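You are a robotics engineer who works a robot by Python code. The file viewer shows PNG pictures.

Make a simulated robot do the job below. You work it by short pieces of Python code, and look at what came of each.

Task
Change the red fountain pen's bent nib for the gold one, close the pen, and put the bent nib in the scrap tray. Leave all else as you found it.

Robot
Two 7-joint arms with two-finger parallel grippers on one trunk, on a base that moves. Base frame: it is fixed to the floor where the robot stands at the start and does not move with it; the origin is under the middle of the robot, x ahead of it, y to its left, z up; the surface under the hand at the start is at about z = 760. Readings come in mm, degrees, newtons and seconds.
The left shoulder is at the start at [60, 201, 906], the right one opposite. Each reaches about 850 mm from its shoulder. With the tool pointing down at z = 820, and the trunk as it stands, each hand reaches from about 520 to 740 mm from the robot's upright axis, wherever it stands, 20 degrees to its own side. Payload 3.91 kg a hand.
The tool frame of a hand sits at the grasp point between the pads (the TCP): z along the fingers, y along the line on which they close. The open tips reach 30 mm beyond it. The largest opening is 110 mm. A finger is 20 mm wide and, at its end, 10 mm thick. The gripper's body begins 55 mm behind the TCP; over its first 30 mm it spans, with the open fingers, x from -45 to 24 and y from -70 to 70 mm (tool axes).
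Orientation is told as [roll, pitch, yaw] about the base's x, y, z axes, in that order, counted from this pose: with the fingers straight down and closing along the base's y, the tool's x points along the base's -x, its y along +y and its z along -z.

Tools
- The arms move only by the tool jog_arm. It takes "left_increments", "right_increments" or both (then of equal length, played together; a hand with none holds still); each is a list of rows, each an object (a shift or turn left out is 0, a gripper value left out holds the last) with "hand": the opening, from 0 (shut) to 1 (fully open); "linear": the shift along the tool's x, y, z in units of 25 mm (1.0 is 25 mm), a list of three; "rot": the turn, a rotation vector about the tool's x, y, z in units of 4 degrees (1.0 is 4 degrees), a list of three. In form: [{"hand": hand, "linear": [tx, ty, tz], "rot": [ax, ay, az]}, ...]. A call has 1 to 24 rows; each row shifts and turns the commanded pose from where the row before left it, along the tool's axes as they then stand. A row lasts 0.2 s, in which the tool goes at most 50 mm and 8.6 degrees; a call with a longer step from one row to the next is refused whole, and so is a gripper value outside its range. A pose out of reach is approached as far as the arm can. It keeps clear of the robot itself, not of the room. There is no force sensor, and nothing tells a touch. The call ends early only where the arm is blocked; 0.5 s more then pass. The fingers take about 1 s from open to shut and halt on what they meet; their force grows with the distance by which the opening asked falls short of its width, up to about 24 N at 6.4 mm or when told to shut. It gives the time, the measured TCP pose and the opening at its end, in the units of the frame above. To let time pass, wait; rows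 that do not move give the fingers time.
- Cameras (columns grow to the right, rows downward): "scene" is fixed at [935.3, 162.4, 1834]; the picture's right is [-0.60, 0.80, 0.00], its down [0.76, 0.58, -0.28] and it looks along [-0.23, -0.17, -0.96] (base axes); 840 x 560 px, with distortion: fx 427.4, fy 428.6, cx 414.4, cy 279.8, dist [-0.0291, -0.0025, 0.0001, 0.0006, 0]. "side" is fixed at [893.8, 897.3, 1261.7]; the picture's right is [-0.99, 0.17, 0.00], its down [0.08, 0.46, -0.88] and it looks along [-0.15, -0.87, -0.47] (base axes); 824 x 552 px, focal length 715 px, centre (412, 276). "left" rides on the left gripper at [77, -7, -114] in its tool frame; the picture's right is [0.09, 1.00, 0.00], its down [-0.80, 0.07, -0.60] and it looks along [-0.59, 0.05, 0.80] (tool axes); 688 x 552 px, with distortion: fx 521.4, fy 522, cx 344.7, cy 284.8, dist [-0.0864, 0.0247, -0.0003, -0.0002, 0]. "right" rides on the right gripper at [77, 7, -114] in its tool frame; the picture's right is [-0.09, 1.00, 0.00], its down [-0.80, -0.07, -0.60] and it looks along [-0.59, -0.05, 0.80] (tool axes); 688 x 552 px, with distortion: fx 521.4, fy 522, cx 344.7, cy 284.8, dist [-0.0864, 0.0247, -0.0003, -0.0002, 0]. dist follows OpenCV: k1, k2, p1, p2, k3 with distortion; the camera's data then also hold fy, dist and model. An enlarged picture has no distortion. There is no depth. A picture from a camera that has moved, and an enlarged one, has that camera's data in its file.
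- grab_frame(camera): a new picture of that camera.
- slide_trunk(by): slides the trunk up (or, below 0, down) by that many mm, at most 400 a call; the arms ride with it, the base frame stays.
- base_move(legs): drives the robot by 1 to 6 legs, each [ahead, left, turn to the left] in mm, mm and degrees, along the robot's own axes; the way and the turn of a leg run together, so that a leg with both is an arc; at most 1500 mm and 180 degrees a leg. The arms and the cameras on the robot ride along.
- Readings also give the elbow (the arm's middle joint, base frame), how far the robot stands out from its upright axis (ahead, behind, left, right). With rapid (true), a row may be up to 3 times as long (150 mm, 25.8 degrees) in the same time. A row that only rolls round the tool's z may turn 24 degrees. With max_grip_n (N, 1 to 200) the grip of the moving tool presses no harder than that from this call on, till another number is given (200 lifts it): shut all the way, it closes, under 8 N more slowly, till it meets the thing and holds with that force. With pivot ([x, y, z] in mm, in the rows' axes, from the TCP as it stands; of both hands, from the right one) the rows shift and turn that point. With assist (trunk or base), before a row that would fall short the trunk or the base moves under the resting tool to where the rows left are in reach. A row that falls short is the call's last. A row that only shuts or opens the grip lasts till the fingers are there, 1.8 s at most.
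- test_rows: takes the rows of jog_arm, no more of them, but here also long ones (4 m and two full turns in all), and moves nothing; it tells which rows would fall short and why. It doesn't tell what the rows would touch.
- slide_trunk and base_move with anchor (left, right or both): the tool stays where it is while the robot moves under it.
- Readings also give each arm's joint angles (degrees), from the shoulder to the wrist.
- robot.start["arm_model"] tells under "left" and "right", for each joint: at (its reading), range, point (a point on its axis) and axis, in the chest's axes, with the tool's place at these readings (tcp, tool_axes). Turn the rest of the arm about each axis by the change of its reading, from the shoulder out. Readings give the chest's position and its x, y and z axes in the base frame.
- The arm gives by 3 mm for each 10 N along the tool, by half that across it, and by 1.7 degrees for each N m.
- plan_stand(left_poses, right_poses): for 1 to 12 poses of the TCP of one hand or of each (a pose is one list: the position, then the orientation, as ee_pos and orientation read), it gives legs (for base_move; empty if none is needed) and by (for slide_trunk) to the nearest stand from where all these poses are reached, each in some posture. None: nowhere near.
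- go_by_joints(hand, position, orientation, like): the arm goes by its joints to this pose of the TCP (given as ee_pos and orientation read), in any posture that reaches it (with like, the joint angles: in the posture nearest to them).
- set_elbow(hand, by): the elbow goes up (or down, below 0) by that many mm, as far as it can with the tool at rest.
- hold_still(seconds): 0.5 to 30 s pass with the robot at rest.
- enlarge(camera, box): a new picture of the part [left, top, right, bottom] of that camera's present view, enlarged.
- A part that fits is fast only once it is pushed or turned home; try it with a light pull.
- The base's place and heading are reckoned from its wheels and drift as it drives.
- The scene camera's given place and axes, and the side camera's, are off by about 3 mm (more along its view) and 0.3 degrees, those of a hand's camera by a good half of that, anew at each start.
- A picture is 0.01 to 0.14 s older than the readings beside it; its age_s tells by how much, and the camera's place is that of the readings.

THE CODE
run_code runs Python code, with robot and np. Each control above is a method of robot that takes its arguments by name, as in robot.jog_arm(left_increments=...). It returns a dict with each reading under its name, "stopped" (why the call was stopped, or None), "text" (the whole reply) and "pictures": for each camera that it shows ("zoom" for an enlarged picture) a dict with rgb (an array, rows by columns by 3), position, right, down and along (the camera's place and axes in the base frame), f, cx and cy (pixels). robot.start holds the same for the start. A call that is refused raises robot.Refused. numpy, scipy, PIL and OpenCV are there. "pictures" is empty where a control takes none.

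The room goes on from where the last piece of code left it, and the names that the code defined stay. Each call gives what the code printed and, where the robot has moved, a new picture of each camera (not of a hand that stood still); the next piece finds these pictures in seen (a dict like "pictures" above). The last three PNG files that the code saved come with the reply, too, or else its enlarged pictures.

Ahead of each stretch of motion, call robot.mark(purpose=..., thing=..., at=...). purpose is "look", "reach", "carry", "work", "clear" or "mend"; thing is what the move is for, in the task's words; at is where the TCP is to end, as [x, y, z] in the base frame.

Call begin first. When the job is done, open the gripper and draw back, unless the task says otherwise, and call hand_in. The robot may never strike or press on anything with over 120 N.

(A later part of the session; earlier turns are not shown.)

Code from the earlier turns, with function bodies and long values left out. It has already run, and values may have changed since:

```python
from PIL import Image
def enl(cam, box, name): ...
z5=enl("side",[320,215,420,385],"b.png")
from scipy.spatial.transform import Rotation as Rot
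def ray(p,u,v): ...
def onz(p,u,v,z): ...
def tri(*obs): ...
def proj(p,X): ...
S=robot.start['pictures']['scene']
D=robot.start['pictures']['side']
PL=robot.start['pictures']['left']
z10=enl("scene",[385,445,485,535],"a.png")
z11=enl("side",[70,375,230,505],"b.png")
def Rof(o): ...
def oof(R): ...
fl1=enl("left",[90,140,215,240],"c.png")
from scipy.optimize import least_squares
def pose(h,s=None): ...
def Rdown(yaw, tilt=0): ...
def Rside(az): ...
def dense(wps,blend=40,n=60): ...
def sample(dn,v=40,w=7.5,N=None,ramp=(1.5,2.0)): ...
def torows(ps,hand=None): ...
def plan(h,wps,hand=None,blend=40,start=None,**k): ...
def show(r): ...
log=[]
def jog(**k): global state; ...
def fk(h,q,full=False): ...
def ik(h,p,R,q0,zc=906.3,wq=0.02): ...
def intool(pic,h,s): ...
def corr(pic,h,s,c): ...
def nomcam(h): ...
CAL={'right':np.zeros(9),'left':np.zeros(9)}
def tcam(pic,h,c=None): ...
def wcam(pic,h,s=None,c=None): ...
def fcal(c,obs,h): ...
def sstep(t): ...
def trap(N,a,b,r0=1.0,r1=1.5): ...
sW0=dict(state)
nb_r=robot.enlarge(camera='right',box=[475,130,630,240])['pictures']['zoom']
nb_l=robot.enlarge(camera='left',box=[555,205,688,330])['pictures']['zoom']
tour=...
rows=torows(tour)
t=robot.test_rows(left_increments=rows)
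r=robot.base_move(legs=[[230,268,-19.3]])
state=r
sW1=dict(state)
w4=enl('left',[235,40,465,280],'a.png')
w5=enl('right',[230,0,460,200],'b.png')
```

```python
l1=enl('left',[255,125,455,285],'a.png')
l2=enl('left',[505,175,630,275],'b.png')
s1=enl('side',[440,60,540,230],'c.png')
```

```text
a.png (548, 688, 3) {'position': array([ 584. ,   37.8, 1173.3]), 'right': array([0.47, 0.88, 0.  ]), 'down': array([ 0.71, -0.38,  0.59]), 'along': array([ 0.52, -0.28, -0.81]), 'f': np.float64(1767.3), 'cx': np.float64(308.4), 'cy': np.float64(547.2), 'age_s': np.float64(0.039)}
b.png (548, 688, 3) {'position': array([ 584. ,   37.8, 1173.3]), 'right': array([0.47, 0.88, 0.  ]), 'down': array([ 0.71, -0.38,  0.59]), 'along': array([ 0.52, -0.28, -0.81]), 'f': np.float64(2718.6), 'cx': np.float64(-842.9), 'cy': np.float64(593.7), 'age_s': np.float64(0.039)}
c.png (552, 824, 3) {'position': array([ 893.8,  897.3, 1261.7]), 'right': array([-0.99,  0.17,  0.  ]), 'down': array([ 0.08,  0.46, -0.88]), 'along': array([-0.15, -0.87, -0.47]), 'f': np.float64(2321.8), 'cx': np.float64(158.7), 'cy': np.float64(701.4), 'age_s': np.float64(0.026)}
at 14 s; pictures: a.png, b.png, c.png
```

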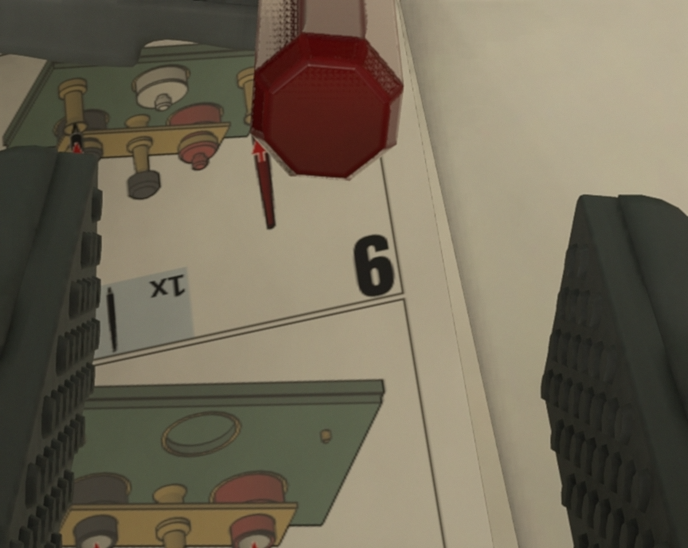

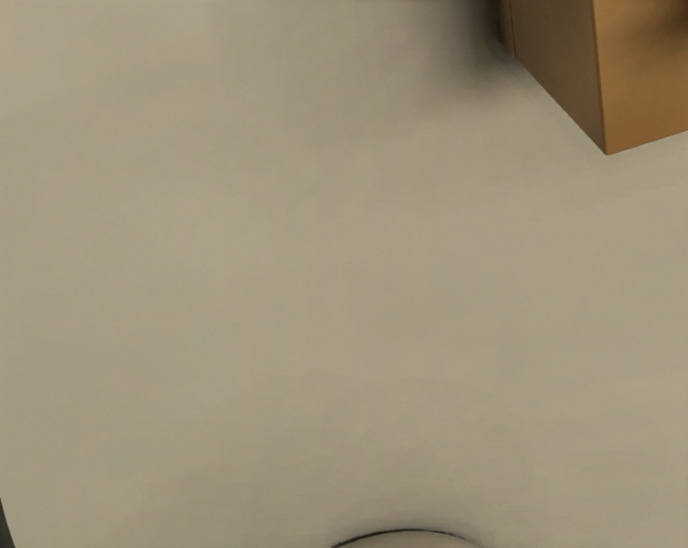

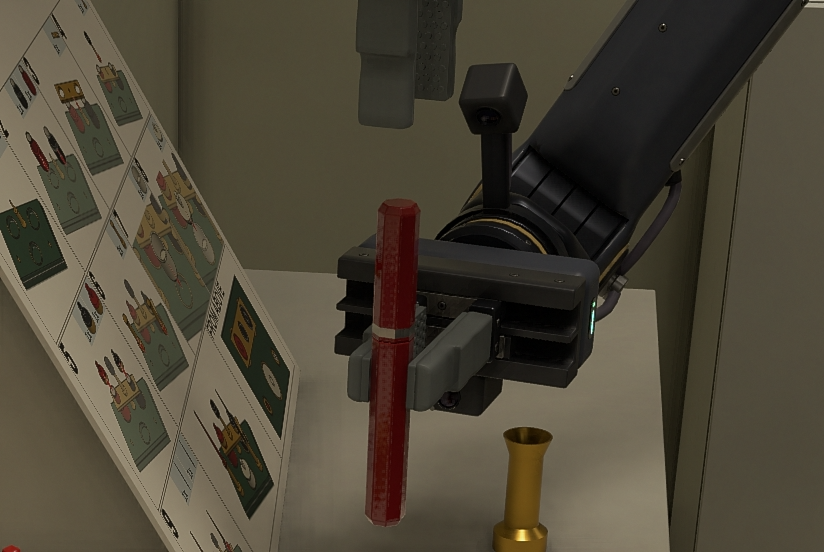

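```python
obsL=[(fl1,110,(10,-1),(409,121)),(fl1,110,(-10,-1),(450,433)),(l1,39.8,(10,-1),(99,152)),(l1,39.8,(10,1),(580,193)),(l1,39.8,(-10,1),(541,393)),(PL,110,(10,1),(537.5,191.5)),(PL,110,(-10,1),(520.5,243.5))]
def fcal2(c,obs,h):
    r=fcal(c,obs,h);r[6]=(c[6]-0.56)/0.3;r[7]=(c[7]+0.08)/0.1;r[8]=(c[8]-0.17)/0.3;return r
sol=least_squares(fcal2,np.zeros(9),args=(obsL,'left'));CAL['left']=sol.x;print(sol.x,sol.fun)
T=tcam(l1,'left')
for z in(64,66,68): print(z,onz(T,327,122,z),onz(T,272,97,z),onz(T,386,104,z),onz(T,308,66,z),onz(T,353,69,z))
# pen in the right tool frame
T=tcam(w5,'right')
for z in (16,17): print(z,[onz(T,u,v,z) for u,v in((293,411),(358,406),(360,443),(296,447),(330,465),(254,0),(328,0))])
pl,Rl=pose('left');pr,Rr=pose('right')
for X in ([20.3,0,24.5],[77.3,0,24.5]):
    print('by readings, in left tool',Rl.T@(pr+Rr@X-pl))
print('pen axis in left tool',Rl.T@Rr[:,0], 'flat normal',Rl.T@Rr[:,2])
# side camera: heights along the pen
pc=pr+Rr@[0,0,24.5]
def near_vertical(pic,u,v,xy):
    o,d=ray(pic,u,v);t=(np.array(xy[:2])-o[:2])@d[:2]/(d[:2]@d[:2]);return o+d*t
for n,(u,v) in dict(top=(399,205),joint=(392,335),tail=(385,518)).items(): print(n,near_vertical(s1,u,v,pc))
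print('left tip near finger',near_vertical(s1,385,127,pl+Rl@[0,30,30]),pl+Rl@[0,30,30])
T=tcam(w4,'left')
print('band near face', [onz(T,u,v,z) for (u,v,z) in ((327,124,121.5),(362,126,121.5))])
```

```text
[-2.66 -1.34  1.28  0.04 -0.05  0.06  1.01 -0.15  0.13] [-1.56 -0.79  0.75  0.22 -0.32  0.37  1.49 -0.71 -0.13 -0.07 -0.19 -0.14  0.75  0.36  1.33 -0.32 -0.12  0.88 -4.72  0.53 -1.45 -1.4   4.51]
64 [ 0.16 -0.08 64.  ] [ 2.41 -6.05 64.  ] [ 2.67  5.9  64.  ] [ 6.07 -2.59 64.  ] [ 6.16  2.07 64.  ]
66 [-0.69  0.02 66.  ] [ 1.59 -6.03 66.  ] [ 1.86  6.06 66.  ] [ 5.3  -2.53 66.  ] [ 5.38  2.19 66.  ]
68 [-1.53  0.11 68.  ] [ 0.77 -6.   68.  ] [ 1.04  6.22 68.  ] [ 4.52 -2.46 68.  ] [ 4.6   2.31 68.  ]
16 [array([26.55, -2.98, 16.  ]), array([26.51,  3.57, 16.  ]), array([22.58,  3.46, 16.  ]), array([22.72, -3.09, 16.  ]), array([20.46,  0.19, 16.  ]), array([62.95, -2.36, 16.  ]), array([62.4,  3.9, 16. ])]
17 [array([26.16, -3.05, 17.  ]), array([26.11,  3.55, 17.  ]), array([22.16,  3.44, 17.  ]), array([22.29, -3.16, 17.  ]), array([20.02,  0.15, 17.  ]), array([62.83, -2.43, 17.  ]), array([62.28,  3.88, 17.  ])]
by readings, in left tool [ -0.75   0.02 123.52]
by readings, in left tool [-0.26 -0.01 66.53]
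pen axis in left tool [ 0.01 -0.   -1.  ] flat normal [-0.  1. -0.]
top [645.41   3.53 996.62]
joint [645.63   3.47 941.67]
tail [644.78   3.71 859.02]
left tip near finger [ 659.72   29.4  1035.25] [ 668.91   26.92 1028.85]
band near face [array([  7.36,  -3.61, 121.5 ]), array([  7.57,   3.25, 121.5 ])]
at 14 s; pictures: none, as the robot has not moved
```

```python
def rel(lin=(0,0,0),rot=(0,0,0),n=None,v=20,w=7.5,hand=None,ramp=(1.0,1.5)):
    a=(np.zeros(3),np.eye(3));b=(np.array(lin,float),Rot.from_rotvec(np.radians(rot)).as_matrix())
    return torows(sample(dense([a,b]),v=v,w=w,N=n,ramp=ramp),hand)
pl,Rl=pose('left')
robot.mark(purpose="reach",thing="red fountain pen's cap",at=list(pl+Rl@[-0.6,0,63]))
r=jog(left_increments=rel((-0.6,0,63),v=20,hand=0.30))
c1=enl('left',[255,125,455,345],'a.png')
c2=enl('right',[230,0,460,200],'b.png')
c3=enl('side',[450,85,520,185],'c.png')
```

```text
left [650.8, 2.5, 995.7] [0.1, 0.4, -33.2] w 33.1 j [-46.6, 42.3, -1.0, 61.5, -13.1, 91.0, 32.6] elb [523.5, 286.5, 1198.4]
right [639.0, -19.0, 915.2] [73.4, 89.8, -49.9] w 15.3 j [17.2, 25.8, -2.6, 118.9, 76.3, 77.2, 30.6] elb [354.7, -164.1, 1177.5]
t 15.2 stopped None base [278.3, 231.3, -18.2] chest [277.1, 230.0, 905.3]
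a.png (548, 688, 3) {'position': array([ 582.9,   37.2, 1109.7]), 'right': array([0.47, 0.88, 0.  ]), 'down': array([ 0.71, -0.38,  0.59]), 'along': array([ 0.52, -0.28, -0.81]), 'f': np.float64(1287.4), 'cx': np.float64(318.0), 'cy': np.float64(398.5), 'age_s': np.float64(0.046)}
b.png (548, 688, 3) {'position': array([ 581.8, -117.9,  991.2]), 'right': array([ 0.83, -0.55, -0.08]), 'down': array([-0.38, -0.46, -0.8 ]), 'along': array([ 0.4 ,  0.7 , -0.59]), 'f': np.float64(1375.3), 'cx': np.float64(342.9), 'cy': np.float64(771.7), 'age_s': np.float64(0.032)}
c.png (552, 824, 3) {'position': array([ 893.8,  897.3, 1261.7]), 'right': array([-0.99,  0.17,  0.  ]), 'down': array([ 0.08,  0.46, -0.88]), 'along': array([-0.15, -0.87, -0.47]), 'f': np.float64(3947.1), 'cx': np.float64(9.0), 'cy': np.float64(1054.3), 'age_s': np.float64(0.034)}
at 15 s; pictures: scene, left, side, a.png, b.png, c.png
```

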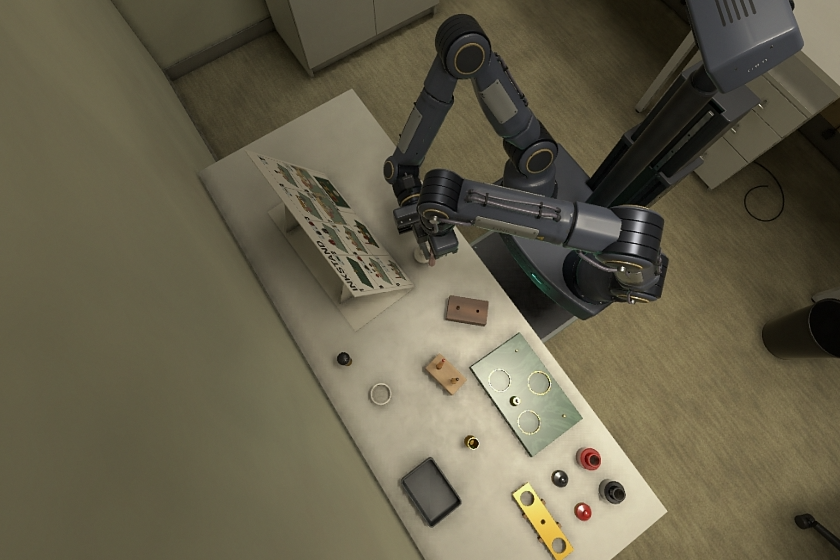

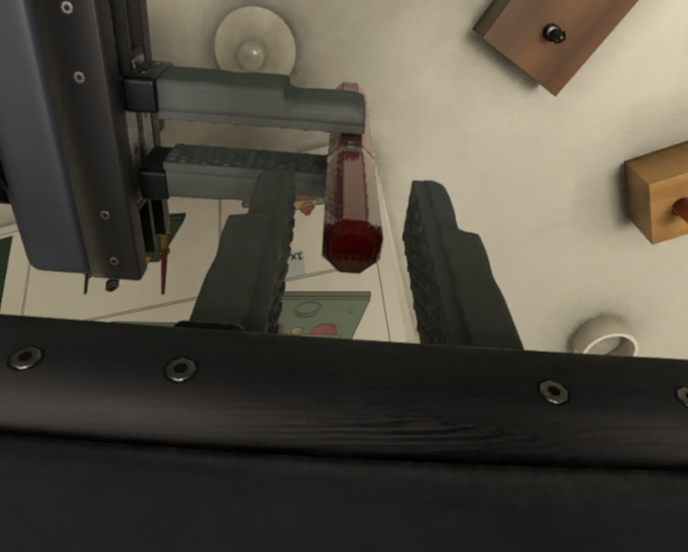

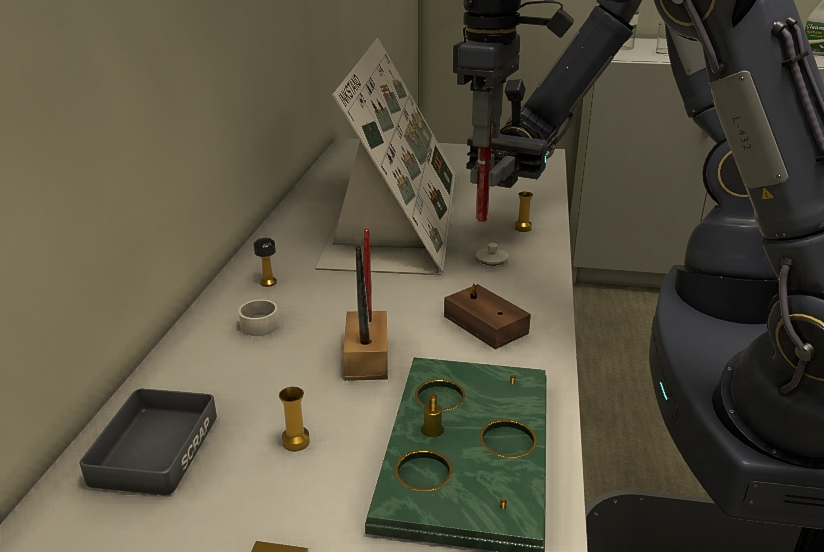

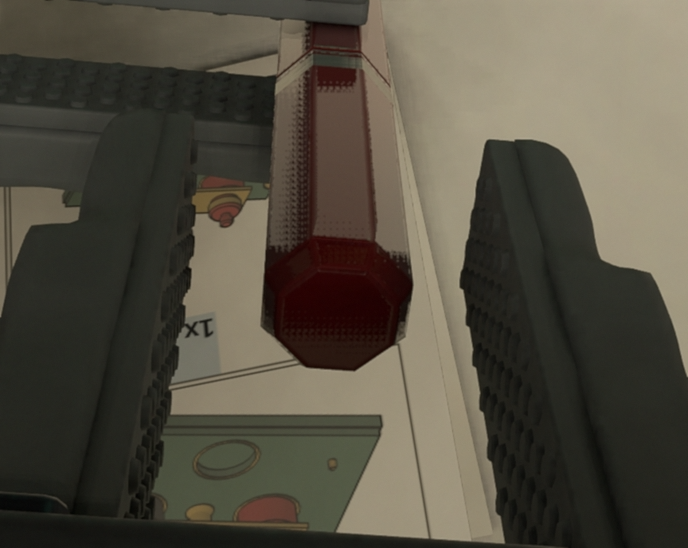

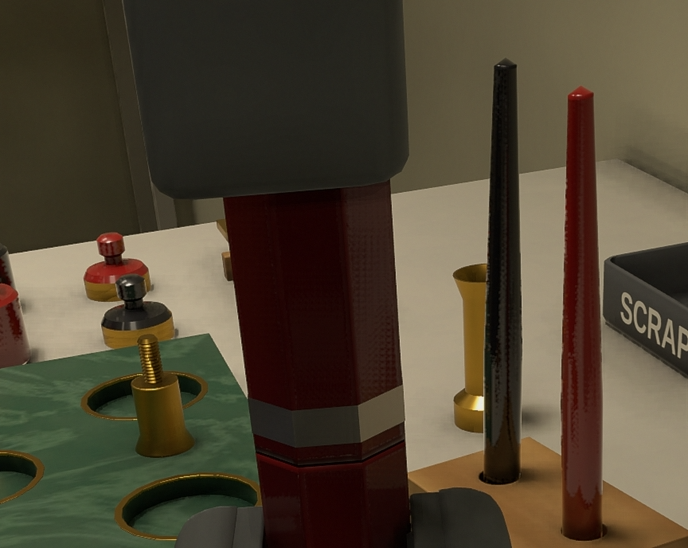

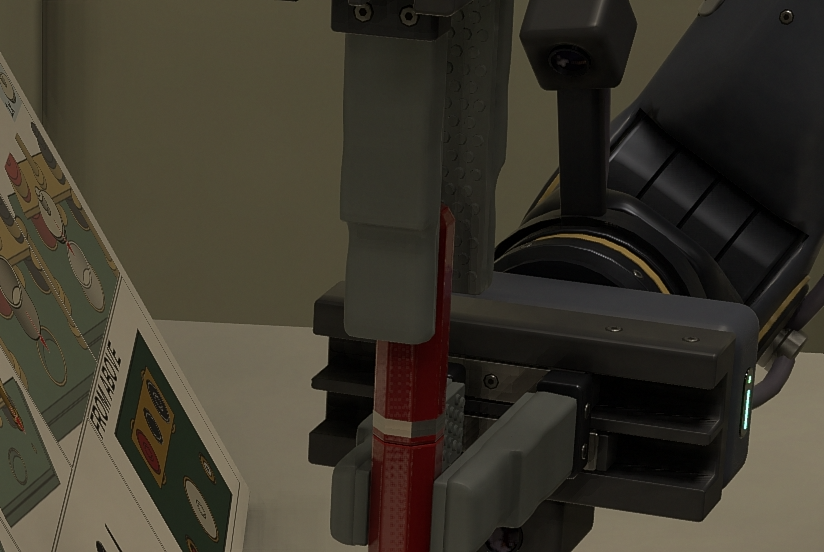

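```python
T=tcam(c1,'left')
for z in(2,3,4): print(z,onz(T,337,322,z),onz(T,284,293,z),onz(T,397,300,z))
print('band near face',[onz(T,u,v,z) for (u,v,z) in ((314,54,57),(361,57,57))])
T=tcam(c2,'right')
print('left finger edges in right tool at z=24.5-22',[onz(T,u,v,2.5) for u,v in((146,150),(409,140),(135,50),(406,50),(280,196))])
```

```text
2 [0.4 0.  2. ] [ 3.51 -5.84  2.  ] [3.67 5.99 2.  ]
3 [-0.25  0.07  3.  ] [ 2.89 -5.82  3.  ] [3.05 6.12 3.  ]
4 [-0.9   0.15  4.  ] [ 2.27 -5.8   4.  ] [2.43 6.24 4.  ]
band near face [array([ 7.9 , -3.25, 57.  ]), array([ 8.03,  3.19, 57.  ])]
left finger edges in right tool at z=24.5-22 [array([ 54.74, -11.47,   2.5 ]), array([53.65,  9.75,  2.5 ]), array([ 61.97, -11.08,   2.5 ]), array([60.16,  9.89,  2.5 ]), array([50.3 , -1.08,  2.5 ])]
at 15 s; pictures: none, as the robot has not moved
```

```python
pl,Rl=pose('left')
robot.mark(purpose="work",thing="pull the pen's cap off",at=list(pl+[0,0,6]))
r=jog(left_increments=[dict(hand=0.0)])
CAP_ON=(pose('left'),pose('right'))
c4=robot.enlarge(camera='left',box=[255,125,455,345])['pictures']['zoom']
c5=enl('right',[230,0,460,200],'a.png')
r=jog(left_increments=rel((0,0,-6),n=4))
c6=enl('right',[230,0,460,200],'b.png')
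c7=enl('left',[255,125,455,345],'c.png')
```

```text
left [651.0, 2.1, 996.1] [0.1, 0.4, -33.2] w 15.8 j [-46.6, 42.5, -1.0, 61.3, -13.1, 91.2, 32.6] elb [521.3, 287.9, 1194.3]
right [638.9, -19.1, 915.1] [88.0, 89.8, -35.3] w 15.3 j [17.2, 25.8, -2.6, 118.9, 76.3, 77.3, 30.6] elb [356.2, -161.6, 1175.4]
t 16.2 stopped None base [278.3, 231.3, -18.2] chest [277.1, 230.0, 905.3]
a.png (548, 688, 3) {'position': array([ 581.7, -118.1,  991.1]), 'right': array([ 0.83, -0.55, -0.09]), 'down': array([-0.38, -0.46, -0.8 ]), 'along': array([ 0.4 ,  0.7 , -0.59]), 'f': np.float64(1375.3), 'cx': np.float64(342.9), 'cy': np.float64(771.7), 'age_s': np.float64(0.03)}
left [651.6, -0.2, 1002.5] [0.1, 0.4, -33.3] w 15.8 j [-46.8, 42.6, -1.0, 60.1, -13.1, 92.3, 32.5] elb [522.7, 286.3, 1195.6]
right [639.0, -19.1, 915.2] [86.6, 89.8, -36.8] w 15.3 j [17.2, 25.8, -2.6, 118.9, 76.3, 77.3, 30.6] elb [354.6, -163.6, 1179.2]
t 17.2 stopped None base [278.3, 231.3, -18.2] chest [277.1, 230.0, 905.3]
b.png (548, 688, 3) {'position': array([ 581.8, -118.1,  991.2]), 'right': array([ 0.83, -0.55, -0.09]), 'down': array([-0.38, -0.46, -0.8 ]), 'along': array([ 0.4 ,  0.7 , -0.59]), 'f': np.float64(1375.3), 'cx': np.float64(342.9), 'cy': np.float64(771.7), 'age_s': np.float64(0.045)}
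c.png (548, 688, 3) {'position': array([ 584.3,   35.4, 1115.9]), 'right': array([0.47, 0.88, 0.  ]), 'down': array([ 0.71, -0.38,  0.59]), 'along': array([ 0.52, -0.28, -0.81]), 'f': np.float64(1287.4), 'cx': np.float64(318.0), 'cy': np.float64(398.5), 'age_s': np.float64(0.026)}
at 17 s; pictures: scene, right, left, side, a.png, b.png, c.png
```

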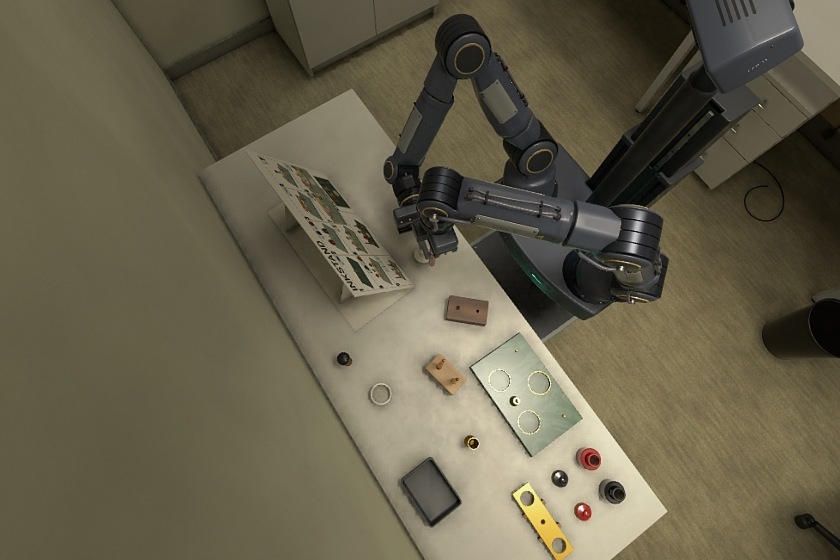

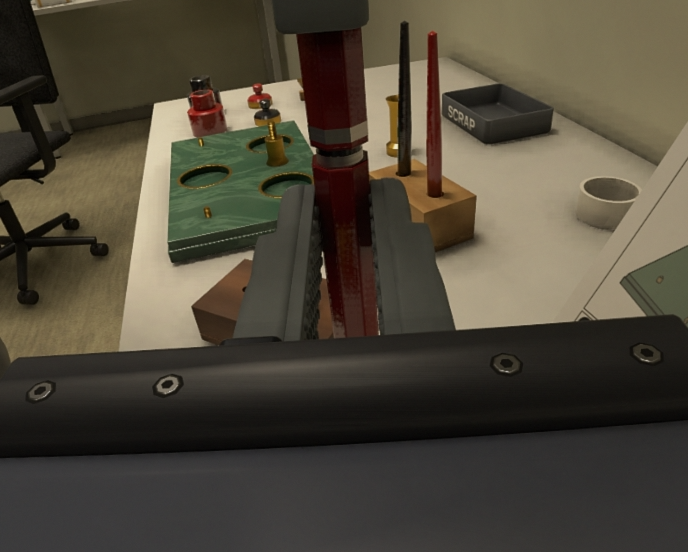

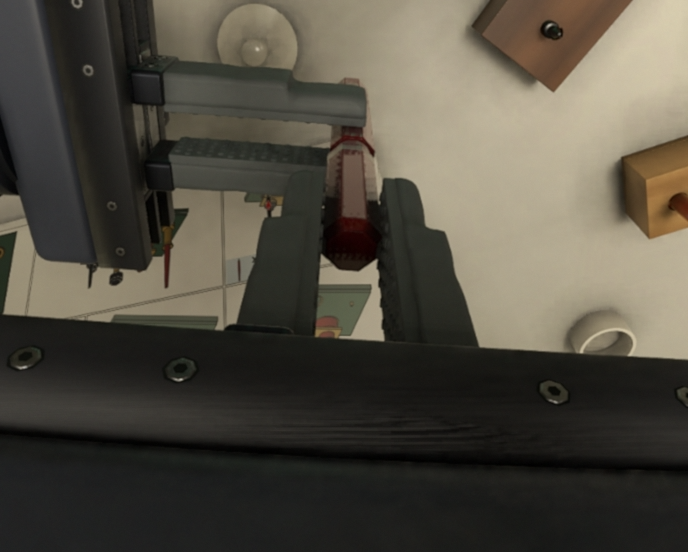

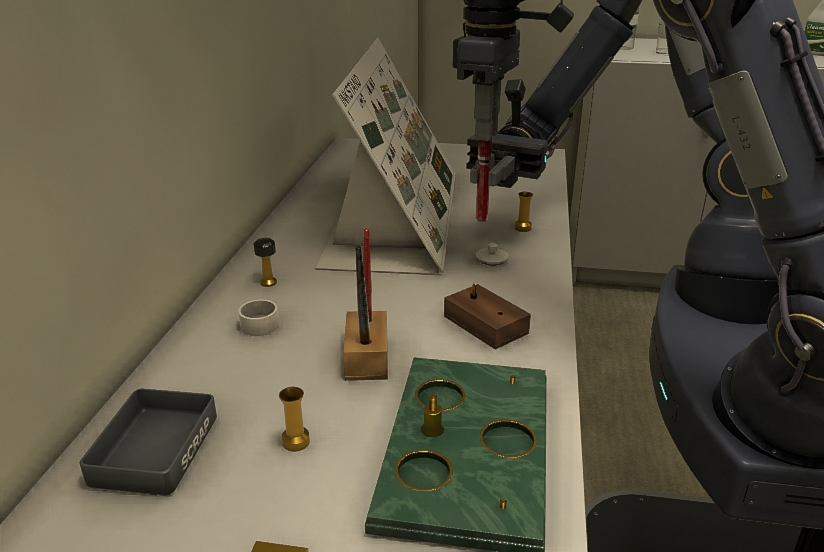

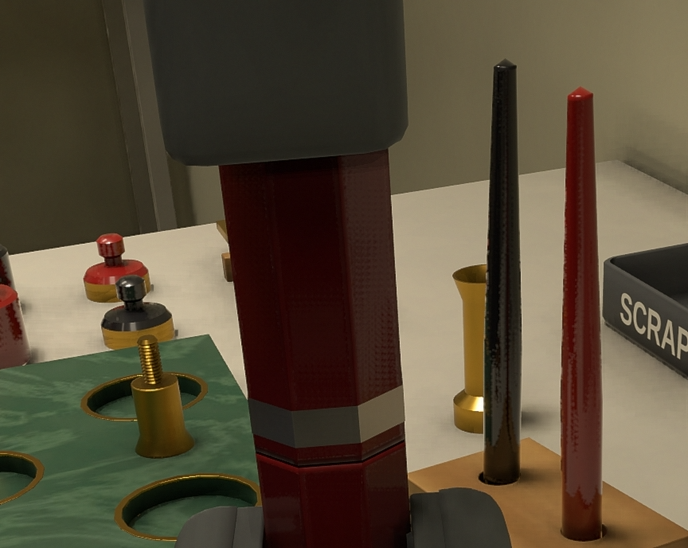

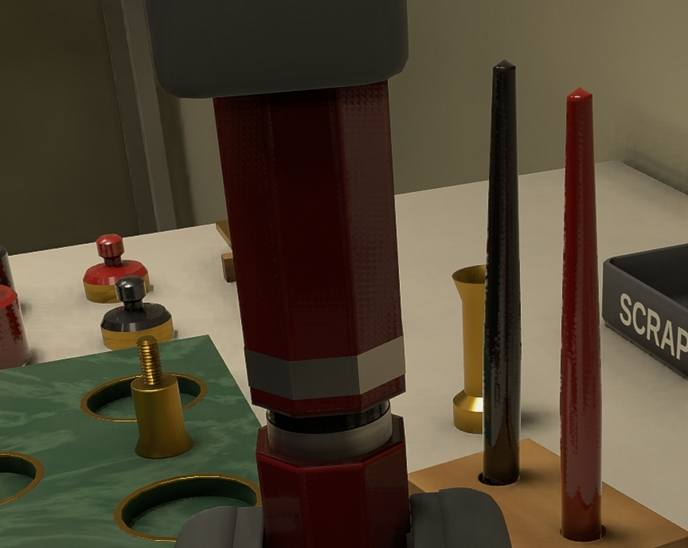

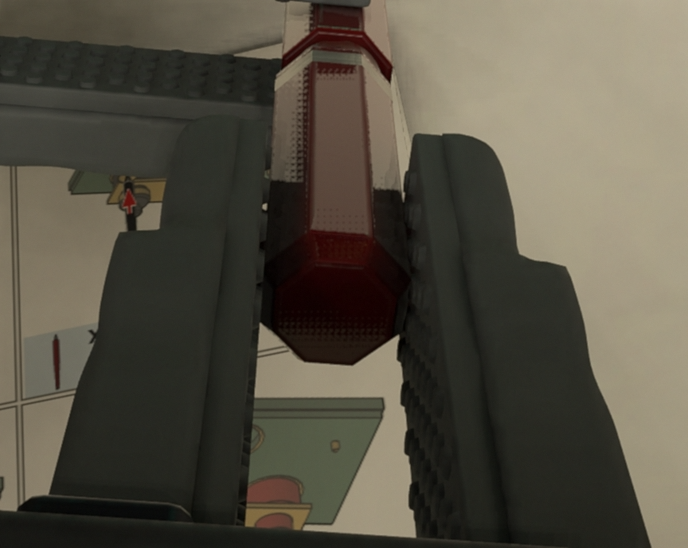

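```python
Lw=wcam(seen['left'],'left');Rw=wcam(seen['right'],'right')
print('block c (719,100)',onz(Lw,553.5,91.5,791.5),' (667,72)',onz(Lw,474,28,791.5))
print('lid (613,-53)',onz(Lw,257,44,768))
print('cup',onz(Lw,603,342,787), 'true',onz(S,380,394,787))
print('holder corner',onz(Lw,652,183,808))
R5=wcam(w5,'right',sW1)
print('dip tips', tri((R5,505,60),(z5,374,106)),tri((R5,580,88),(z5,401,45)))
# block from the two hand cameras at the first stand (no drift there)
Image.fromarray(nb_r['rgb']).save('a.png');Image.fromarray(nb_l['rgb']).save('b.png')
b1=enl('left',[460,0,640,144],'c.png');sb1=dict(state)
```

```text
block c (719,100) [725.05 104.87 791.5 ]  (667,72) [667.95  73.85 791.5 ]
lid (613,-53) [618.48 -46.52 768.  ]
cup [957.43  87.94 787.  ] true [963.41  81.15 787.  ]
holder corner [806.34 144.07 808.  ]
dip tips (array([836.21, 199.93, 924.68]), [0.59, 0.59]) (array([821.91, 153.65, 925.12]), [0.43, 0.43])
c.png (548, 688, 3) {'position': array([ 584.3,   35.4, 1115.9]), 'right': array([0.47, 0.88, 0.  ]), 'down': array([ 0.71, -0.38,  0.59]), 'along': array([ 0.52, -0.28, -0.81]), 'f': np.float64(1827.0), 'cx': np.float64(-403.5), 'cy': np.float64(1045.6), 'age_s': np.float64(0.026)}
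at 17 s; pictures: a.png, b.png, c.png
```

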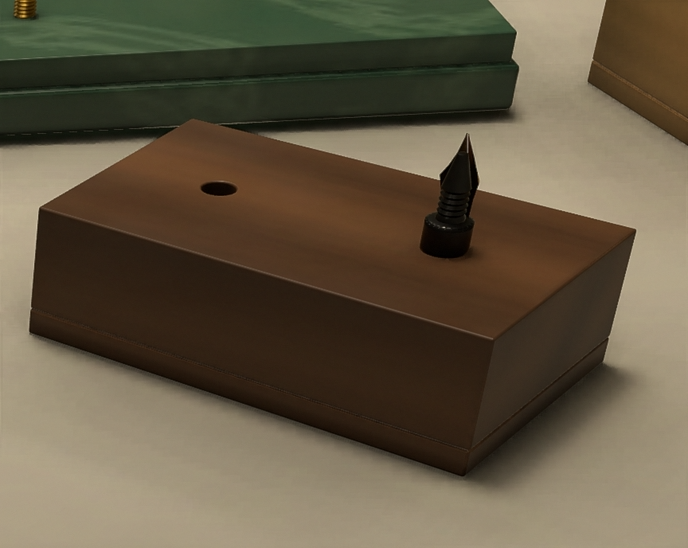

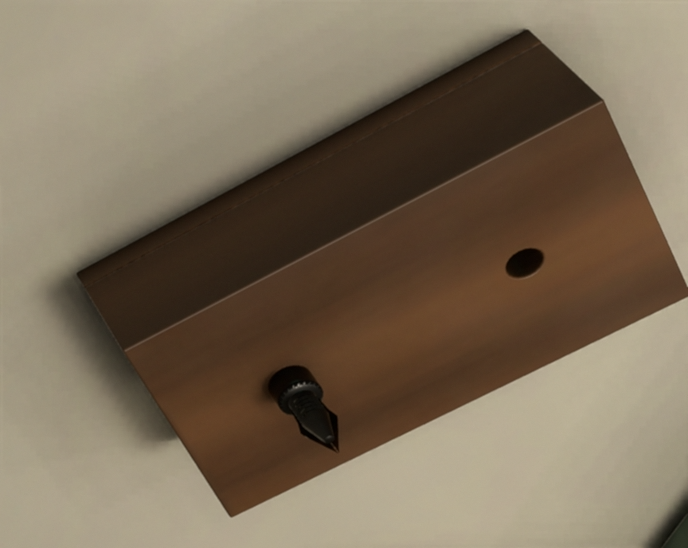

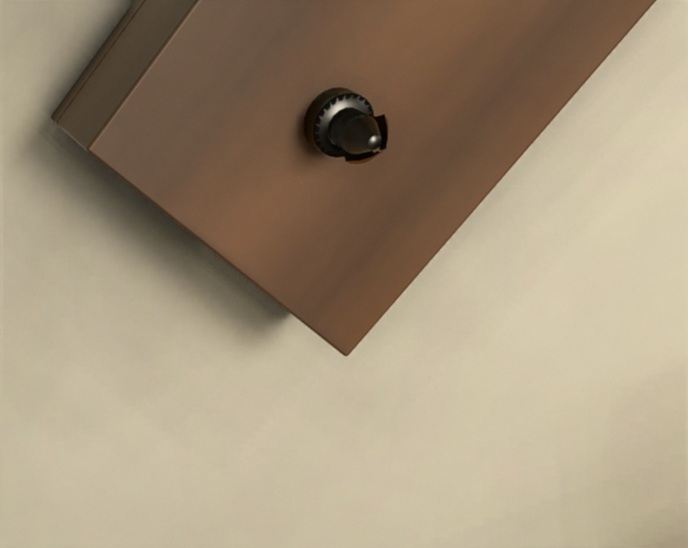

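```python
print('block top z',[tri((wcam(nb_r,'right',sW0),*a),(wcam(nb_l,'left',sW0),*b)) for a,b in(((494,340),(125,350)),((40,209),(603,100)),((636,230),(231,517)),((219,188),(525,262)),((468,133),(338,452)))])
pl,Rl=pose('left');YAW=-33.2
Rv=Rdown(YAW)
up=pl+Rl@[0,0,-72]
CAPXY=np.array([641,213.])
robot.mark(purpose="carry",thing="pen's cap, to stand on the table",at=[641,213,821.5])
dn=dense([(pl,Rl),(up,Rl),(np.array([643,170,1020.]),Rv),(np.r_[CAPXY,900],Rv),(np.r_[CAPXY,829],Rv)],blend=[14,90,40])
ps=sample(dn,v=30,ramp=(3,4));print(len(ps)-1,[p.round(0).tolist() for p,_ in ps])
r=jog(left_increments=torows(ps))
n1=enl('right',[280,20,400,190],'a.png')
n2=enl('side',[455,110,515,185],'b.png')
n3=enl('side',[470,280,570,370],'c.png')
```

```text
block top z [(array([666.62,  72.5 , 789.34]), [0.19, 0.19]), (array([619.77, 160.62, 788.99]), [0.29, 0.29]), (array([718.71, 100.34, 789.61]), [0.43, 0.43]), (array([657.15, 152.42, 789.78]), [0.24, 0.24]), (array([680.95, 108.04, 814.06]), [0.33, 0.33])]
18 [[652.0, -0.0, 1002.0], [652.0, -0.0, 1007.0], [652.0, -0.0, 1022.0], [652.0, -0.0, 1047.0], [651.0, 9.0, 1071.0], [650.0, 37.0, 1063.0], [648.0, 65.0, 1053.0], [647.0, 94.0, 1044.0], [646.0, 121.0, 1033.0], [644.0, 146.0, 1018.0], [643.0, 169.0, 998.0], [642.0, 186.0, 974.0], [642.0, 197.0, 946.0], [641.0, 206.0, 918.0], [641.0, 211.0, 888.0], [641.0, 213.0, 862.0], [641.0, 213.0, 844.0], [641.0, 213.0, 833.0], [641.0, 213.0, 829.0]]
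left [643.4, 213.1, 827.1] [-0.1, -0.1, -33.4] w 15.8 j [-31.8, 20.1, -7.5, 118.3, -19.9, 51.9, 23.5] elb [506.2, 419.1, 1226.6]
right [639.1, -18.5, 915.2] [66.3, 89.8, -57.2] w 15.3 j [17.2, 25.8, -2.6, 118.8, 76.3, 77.2, 30.6] elb [358.2, -159.5, 1175.9]
t 21.8 stopped None base [278.3, 231.3, -18.2] chest [277.0, 230.6, 905.3]
a.png (548, 688, 3) {'position': array([ 582. , -117.4,  991.3]), 'right': array([ 0.83, -0.55, -0.08]), 'down': array([-0.38, -0.46, -0.8 ]), 'along': array([ 0.4 ,  0.7 , -0.59]), 'f': np.float64(1627.9), 'cx': np.float64(358.9), 'cy': np.float64(844.2), 'age_s': np.float64(0.036)}
b.png (552, 824, 3) {'position': array([ 893.8,  897.3, 1261.7]), 'right': array([-0.99,  0.17,  0.  ]), 'down': array([ 0.08,  0.46, -0.88]), 'along': array([-0.15, -0.87, -0.47]), 'f': np.float64(5262.8), 'cx': np.float64(-125.3), 'cy': np.float64(1221.8), 'age_s': np.float64(0.037)}
c.png (552, 824, 3) {'position': array([ 893.8,  897.3, 1261.7]), 'right': array([-0.99,  0.17,  0.  ]), 'down': array([ 0.08,  0.46, -0.88]), 'along': array([-0.15, -0.87, -0.47]), 'f': np.float64(4385.6), 'cx': np.float64(-250.4), 'cy': np.float64(-24.5), 'age_s': np.float64(0.037)}
at 22 s; pictures: scene, right, left, side, a.png, b.png, c.png
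```

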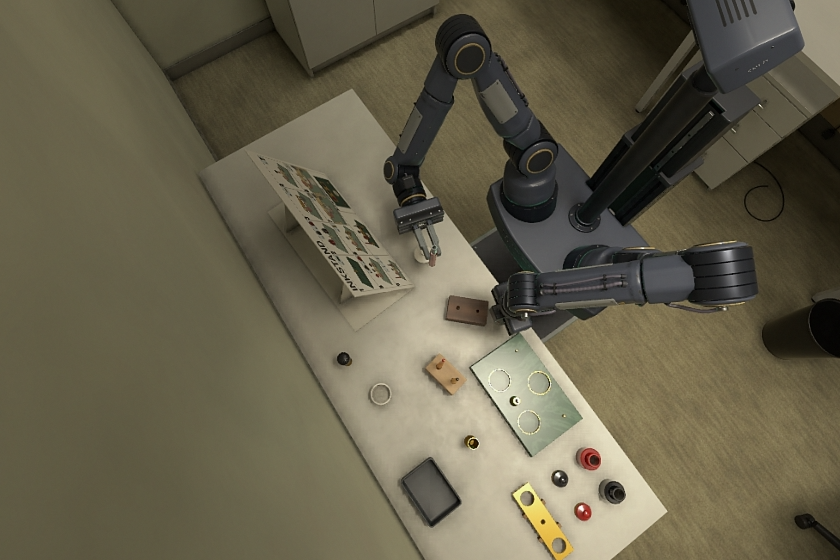

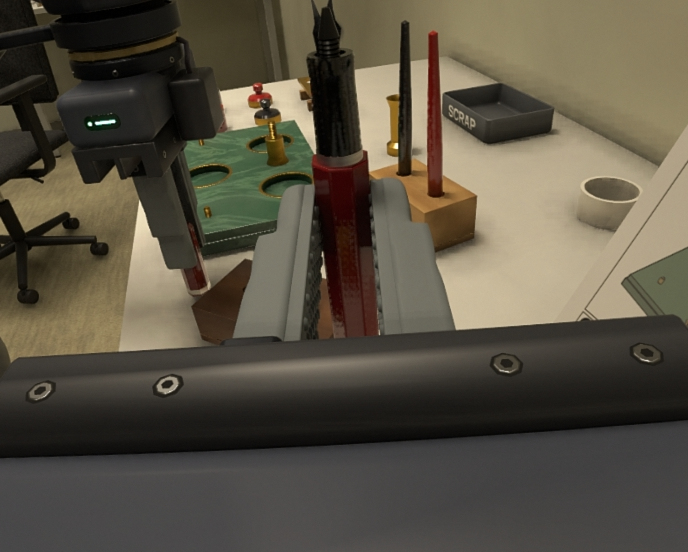

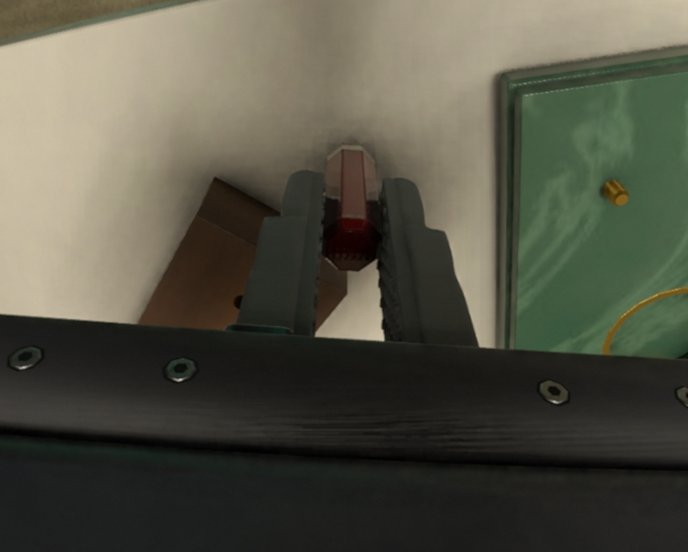

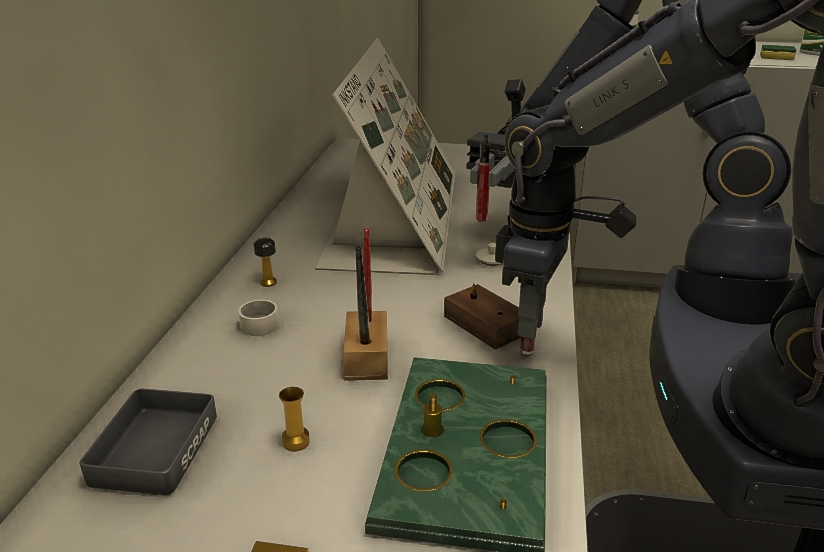

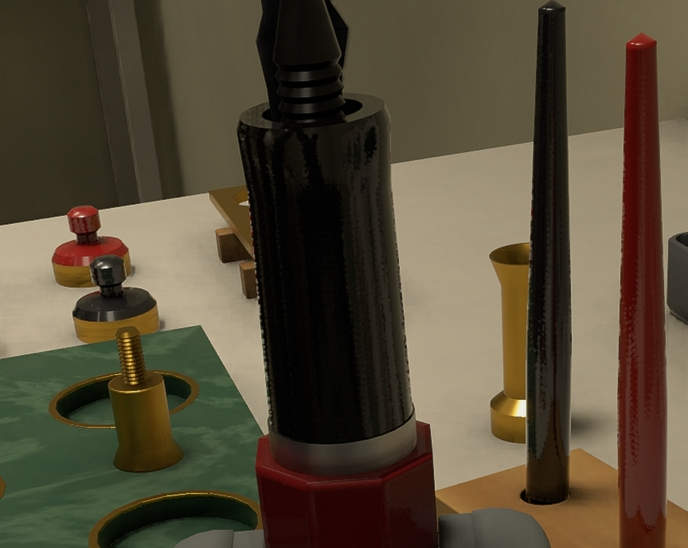

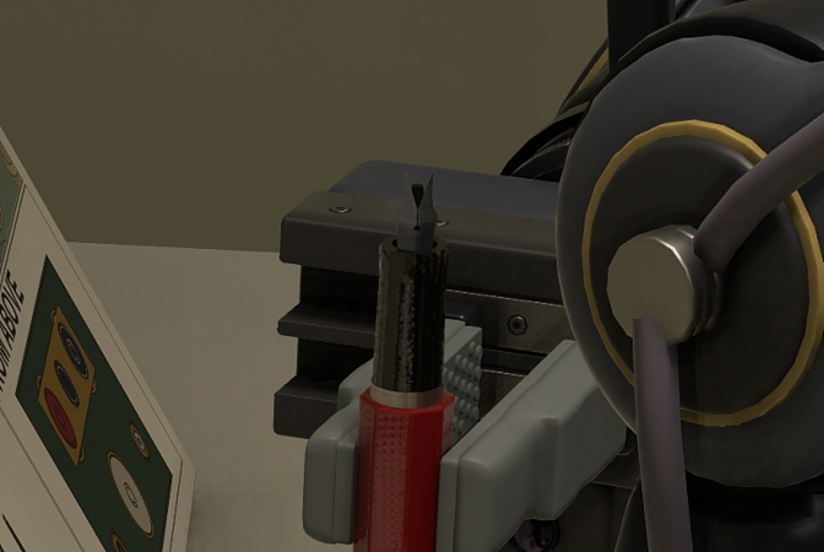

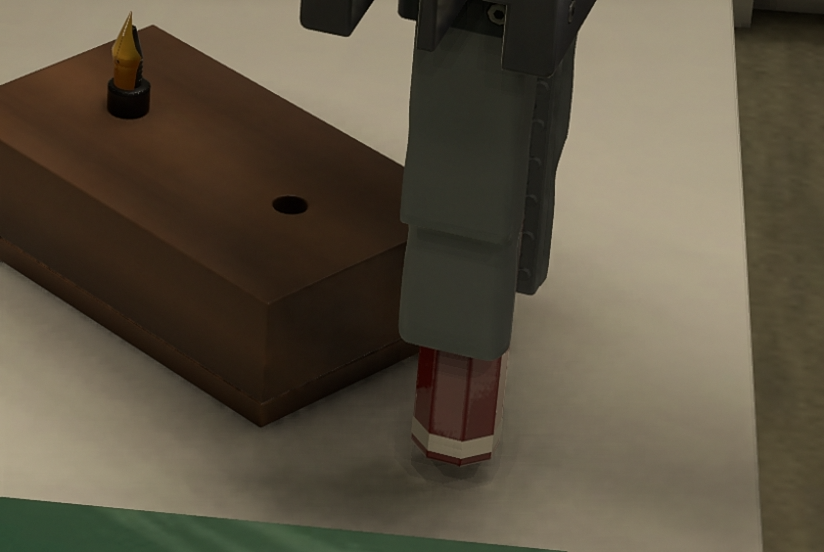

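```python
sPre=dict(state)
r=jog(left_increments=rel((0,0,7.6),n=4))
n4=enl('side',[500,325,560,365],'a.png')
n5=enl('left',[255,125,455,345],'b.png')
n6=enl('right',[285,0,385,80],'c.png')
```

```text
left [641.2, 213.0, 822.4] [-0.1, -0.1, -33.4] w 15.8 j [-31.7, 20.7, -7.7, 118.9, -20.1, 50.6, 23.7] elb [509.9, 417.3, 1224.3]
right [639.1, -18.5, 915.3] [68.2, 89.8, -55.1] w 15.3 j [17.2, 25.8, -2.6, 118.8, 76.3, 77.2, 30.6] elb [358.2, -159.5, 1175.9]
t 22.7 stopped None base [278.3, 231.3, -18.2] chest [276.9, 230.5, 905.4]
a.png (552, 824, 3) {'position': array([ 893.8,  897.3, 1261.7]), 'right': array([-0.99,  0.17,  0.  ]), 'down': array([ 0.08,  0.46, -0.88]), 'along': array([-0.15, -0.87, -0.47]), 'f': np.float64(9820.0), 'cx': np.float64(-1208.5), 'cy': np.float64(-671.6), 'age_s': np.float64(0.052)}
b.png (548, 688, 3) {'position': array([575. , 249.1, 934.9]), 'right': array([ 0.47,  0.88, -0.  ]), 'down': array([ 0.71, -0.38,  0.59]), 'along': array([ 0.52, -0.28, -0.8 ]), 'f': np.float64(1287.4), 'cx': np.float64(318.0), 'cy': np.float64(398.5), 'age_s': np.float64(0.031)}
c.png (548, 688, 3) {'position': array([ 581.9, -117.4,  991.4]), 'right': array([ 0.83, -0.55, -0.08]), 'down': array([-0.38, -0.46, -0.8 ]), 'along': array([ 0.4 ,  0.7 , -0.59]), 'f': np.float64(3378.0), 'cx': np.float64(408.4), 'cy': np.float64(1890.0), 'age_s': np.float64(0.051)}
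at 23 s; pictures: scene, left, side, a.png, b.png, c.png
```

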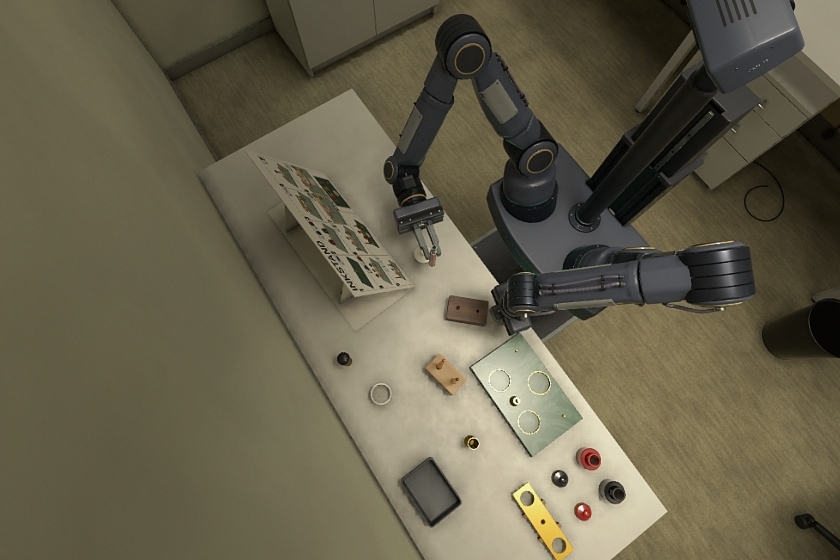

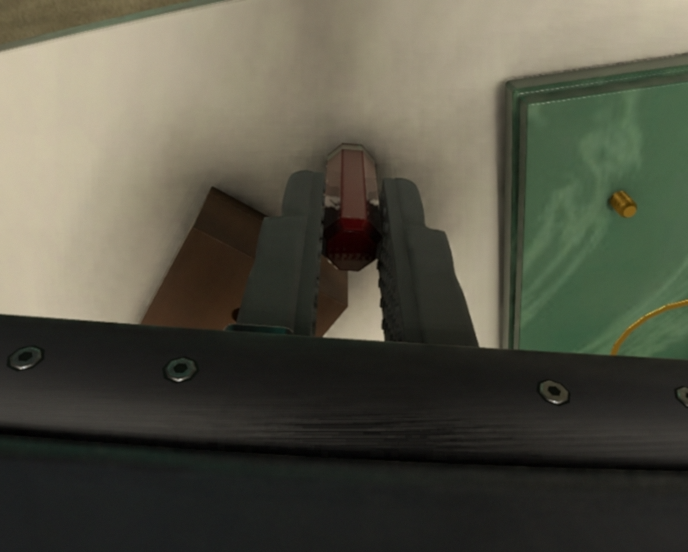

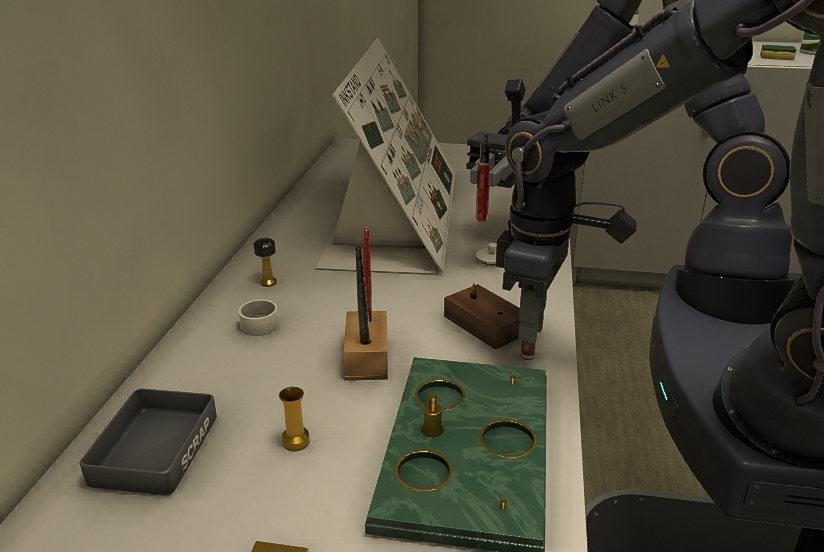

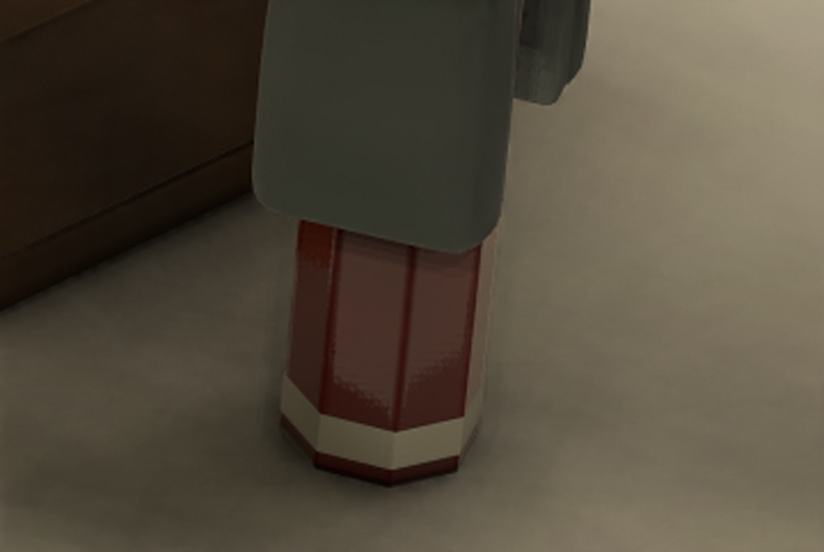

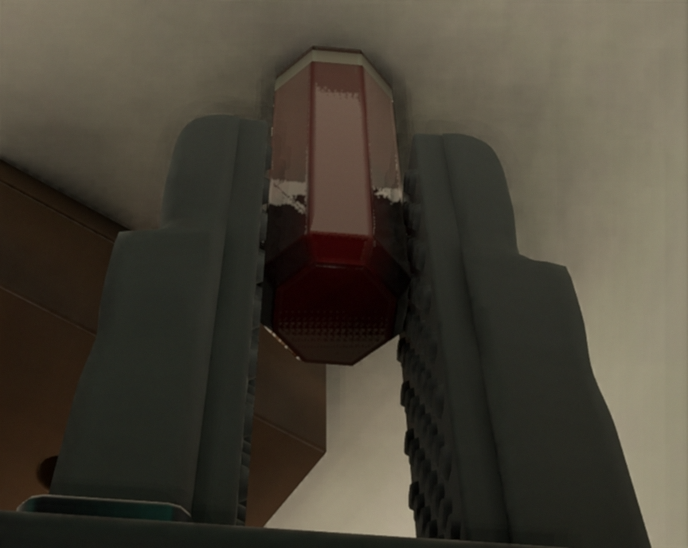

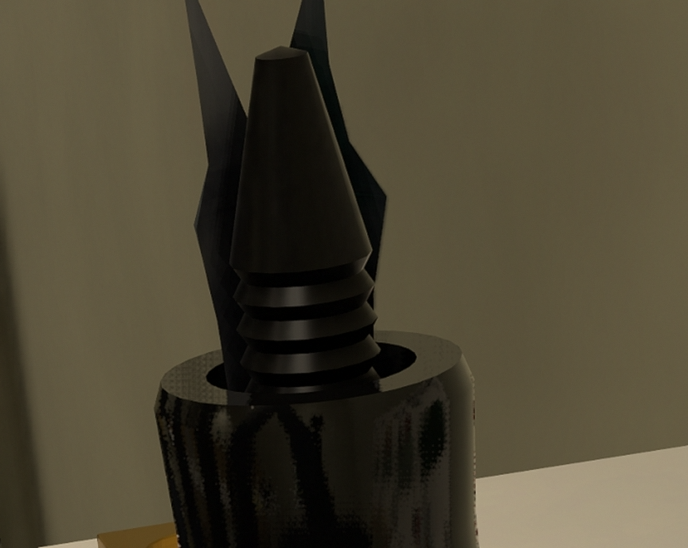

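```python
print(near_vertical(n3,459,466,(643,222)),near_vertical(n4,390,487,(641.5,222)))
m1=enl('right',[300,30,362,80],'a.png')
m2=enl('scene',[418,232,448,270],'b.png')
m3=enl('side',[468,128,500,168],'c.png')
T=tcam(n6,'right')
for n,(u,v) in dict(holeL=(207,378),holeR=(416,357),outL=(160,386),outR=(462,352),feedtop=(282,52),feedL=(229,265),feedR=(373,253),wingL=(195,226),wingR=(387,197)).items(): print(n,onz(T,u,v,24.5))
T=tcam(n1,'right')
for n,(u,v) in dict(ringL=(270,437),ringR=(416,420),topL=(237,130),topR=(391,115)).items(): print(n,onz(T,u,v,24.5))
```

```text
[640.88 222.79 776.12] [639.45 222.77 769.61]
a.png (548, 688, 3) {'position': array([ 581.9, -117.4,  991.4]), 'right': array([ 0.83, -0.55, -0.08]), 'down': array([-0.38, -0.46, -0.8 ]), 'along': array([ 0.4 ,  0.7 , -0.59]), 'f': np.float64(5441.2), 'cx': np.float64(489.6), 'cy': np.float64(2709.8), 'age_s': np.float64(0.051)}
b.png (564, 840, 3) {'position': array([ 935.3,  162.4, 1834. ]), 'right': array([-0.6,  0.8,  0. ]), 'down': array([ 0.76,  0.58, -0.28]), 'along': array([-0.23, -0.17, -0.96]), 'f': np.float64(6368.9), 'cx': np.float64(142.3), 'cy': np.float64(710.4), 'age_s': np.float64(0.036)}
c.png (552, 824, 3) {'position': array([ 893.8,  897.3, 1261.7]), 'right': array([-0.99,  0.17,  0.  ]), 'down': array([ 0.08,  0.46, -0.88]), 'along': array([-0.15, -0.87, -0.47]), 'f': np.float64(9867.7), 'cx': np.float64(-581.6), 'cy': np.float64(2042.4), 'age_s': np.float64(0.052)}
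holeL [48.79 -3.91 24.5 ]
holeR [48.85  4.29 24.5 ]
outL [48.66 -5.78 24.5 ]
outR [48.88  6.09 24.5 ]
feedtop [59.77  0.23 24.5 ]
feedL [52.74 -2.58 24.5 ]
feedR [52.69  2.96 24.5 ]
wingL [54.21 -3.71 24.5 ]
wingR [54.58  3.67 24.5 ]
ringL [21.57 -6.5  24.5 ]
ringR [22.04  6.85 24.5 ]
topL [47.88 -6.06 24.5 ]
topR [47.93  6.52 24.5 ]
at 23 s; pictures: a.png, b.png, c.png
```

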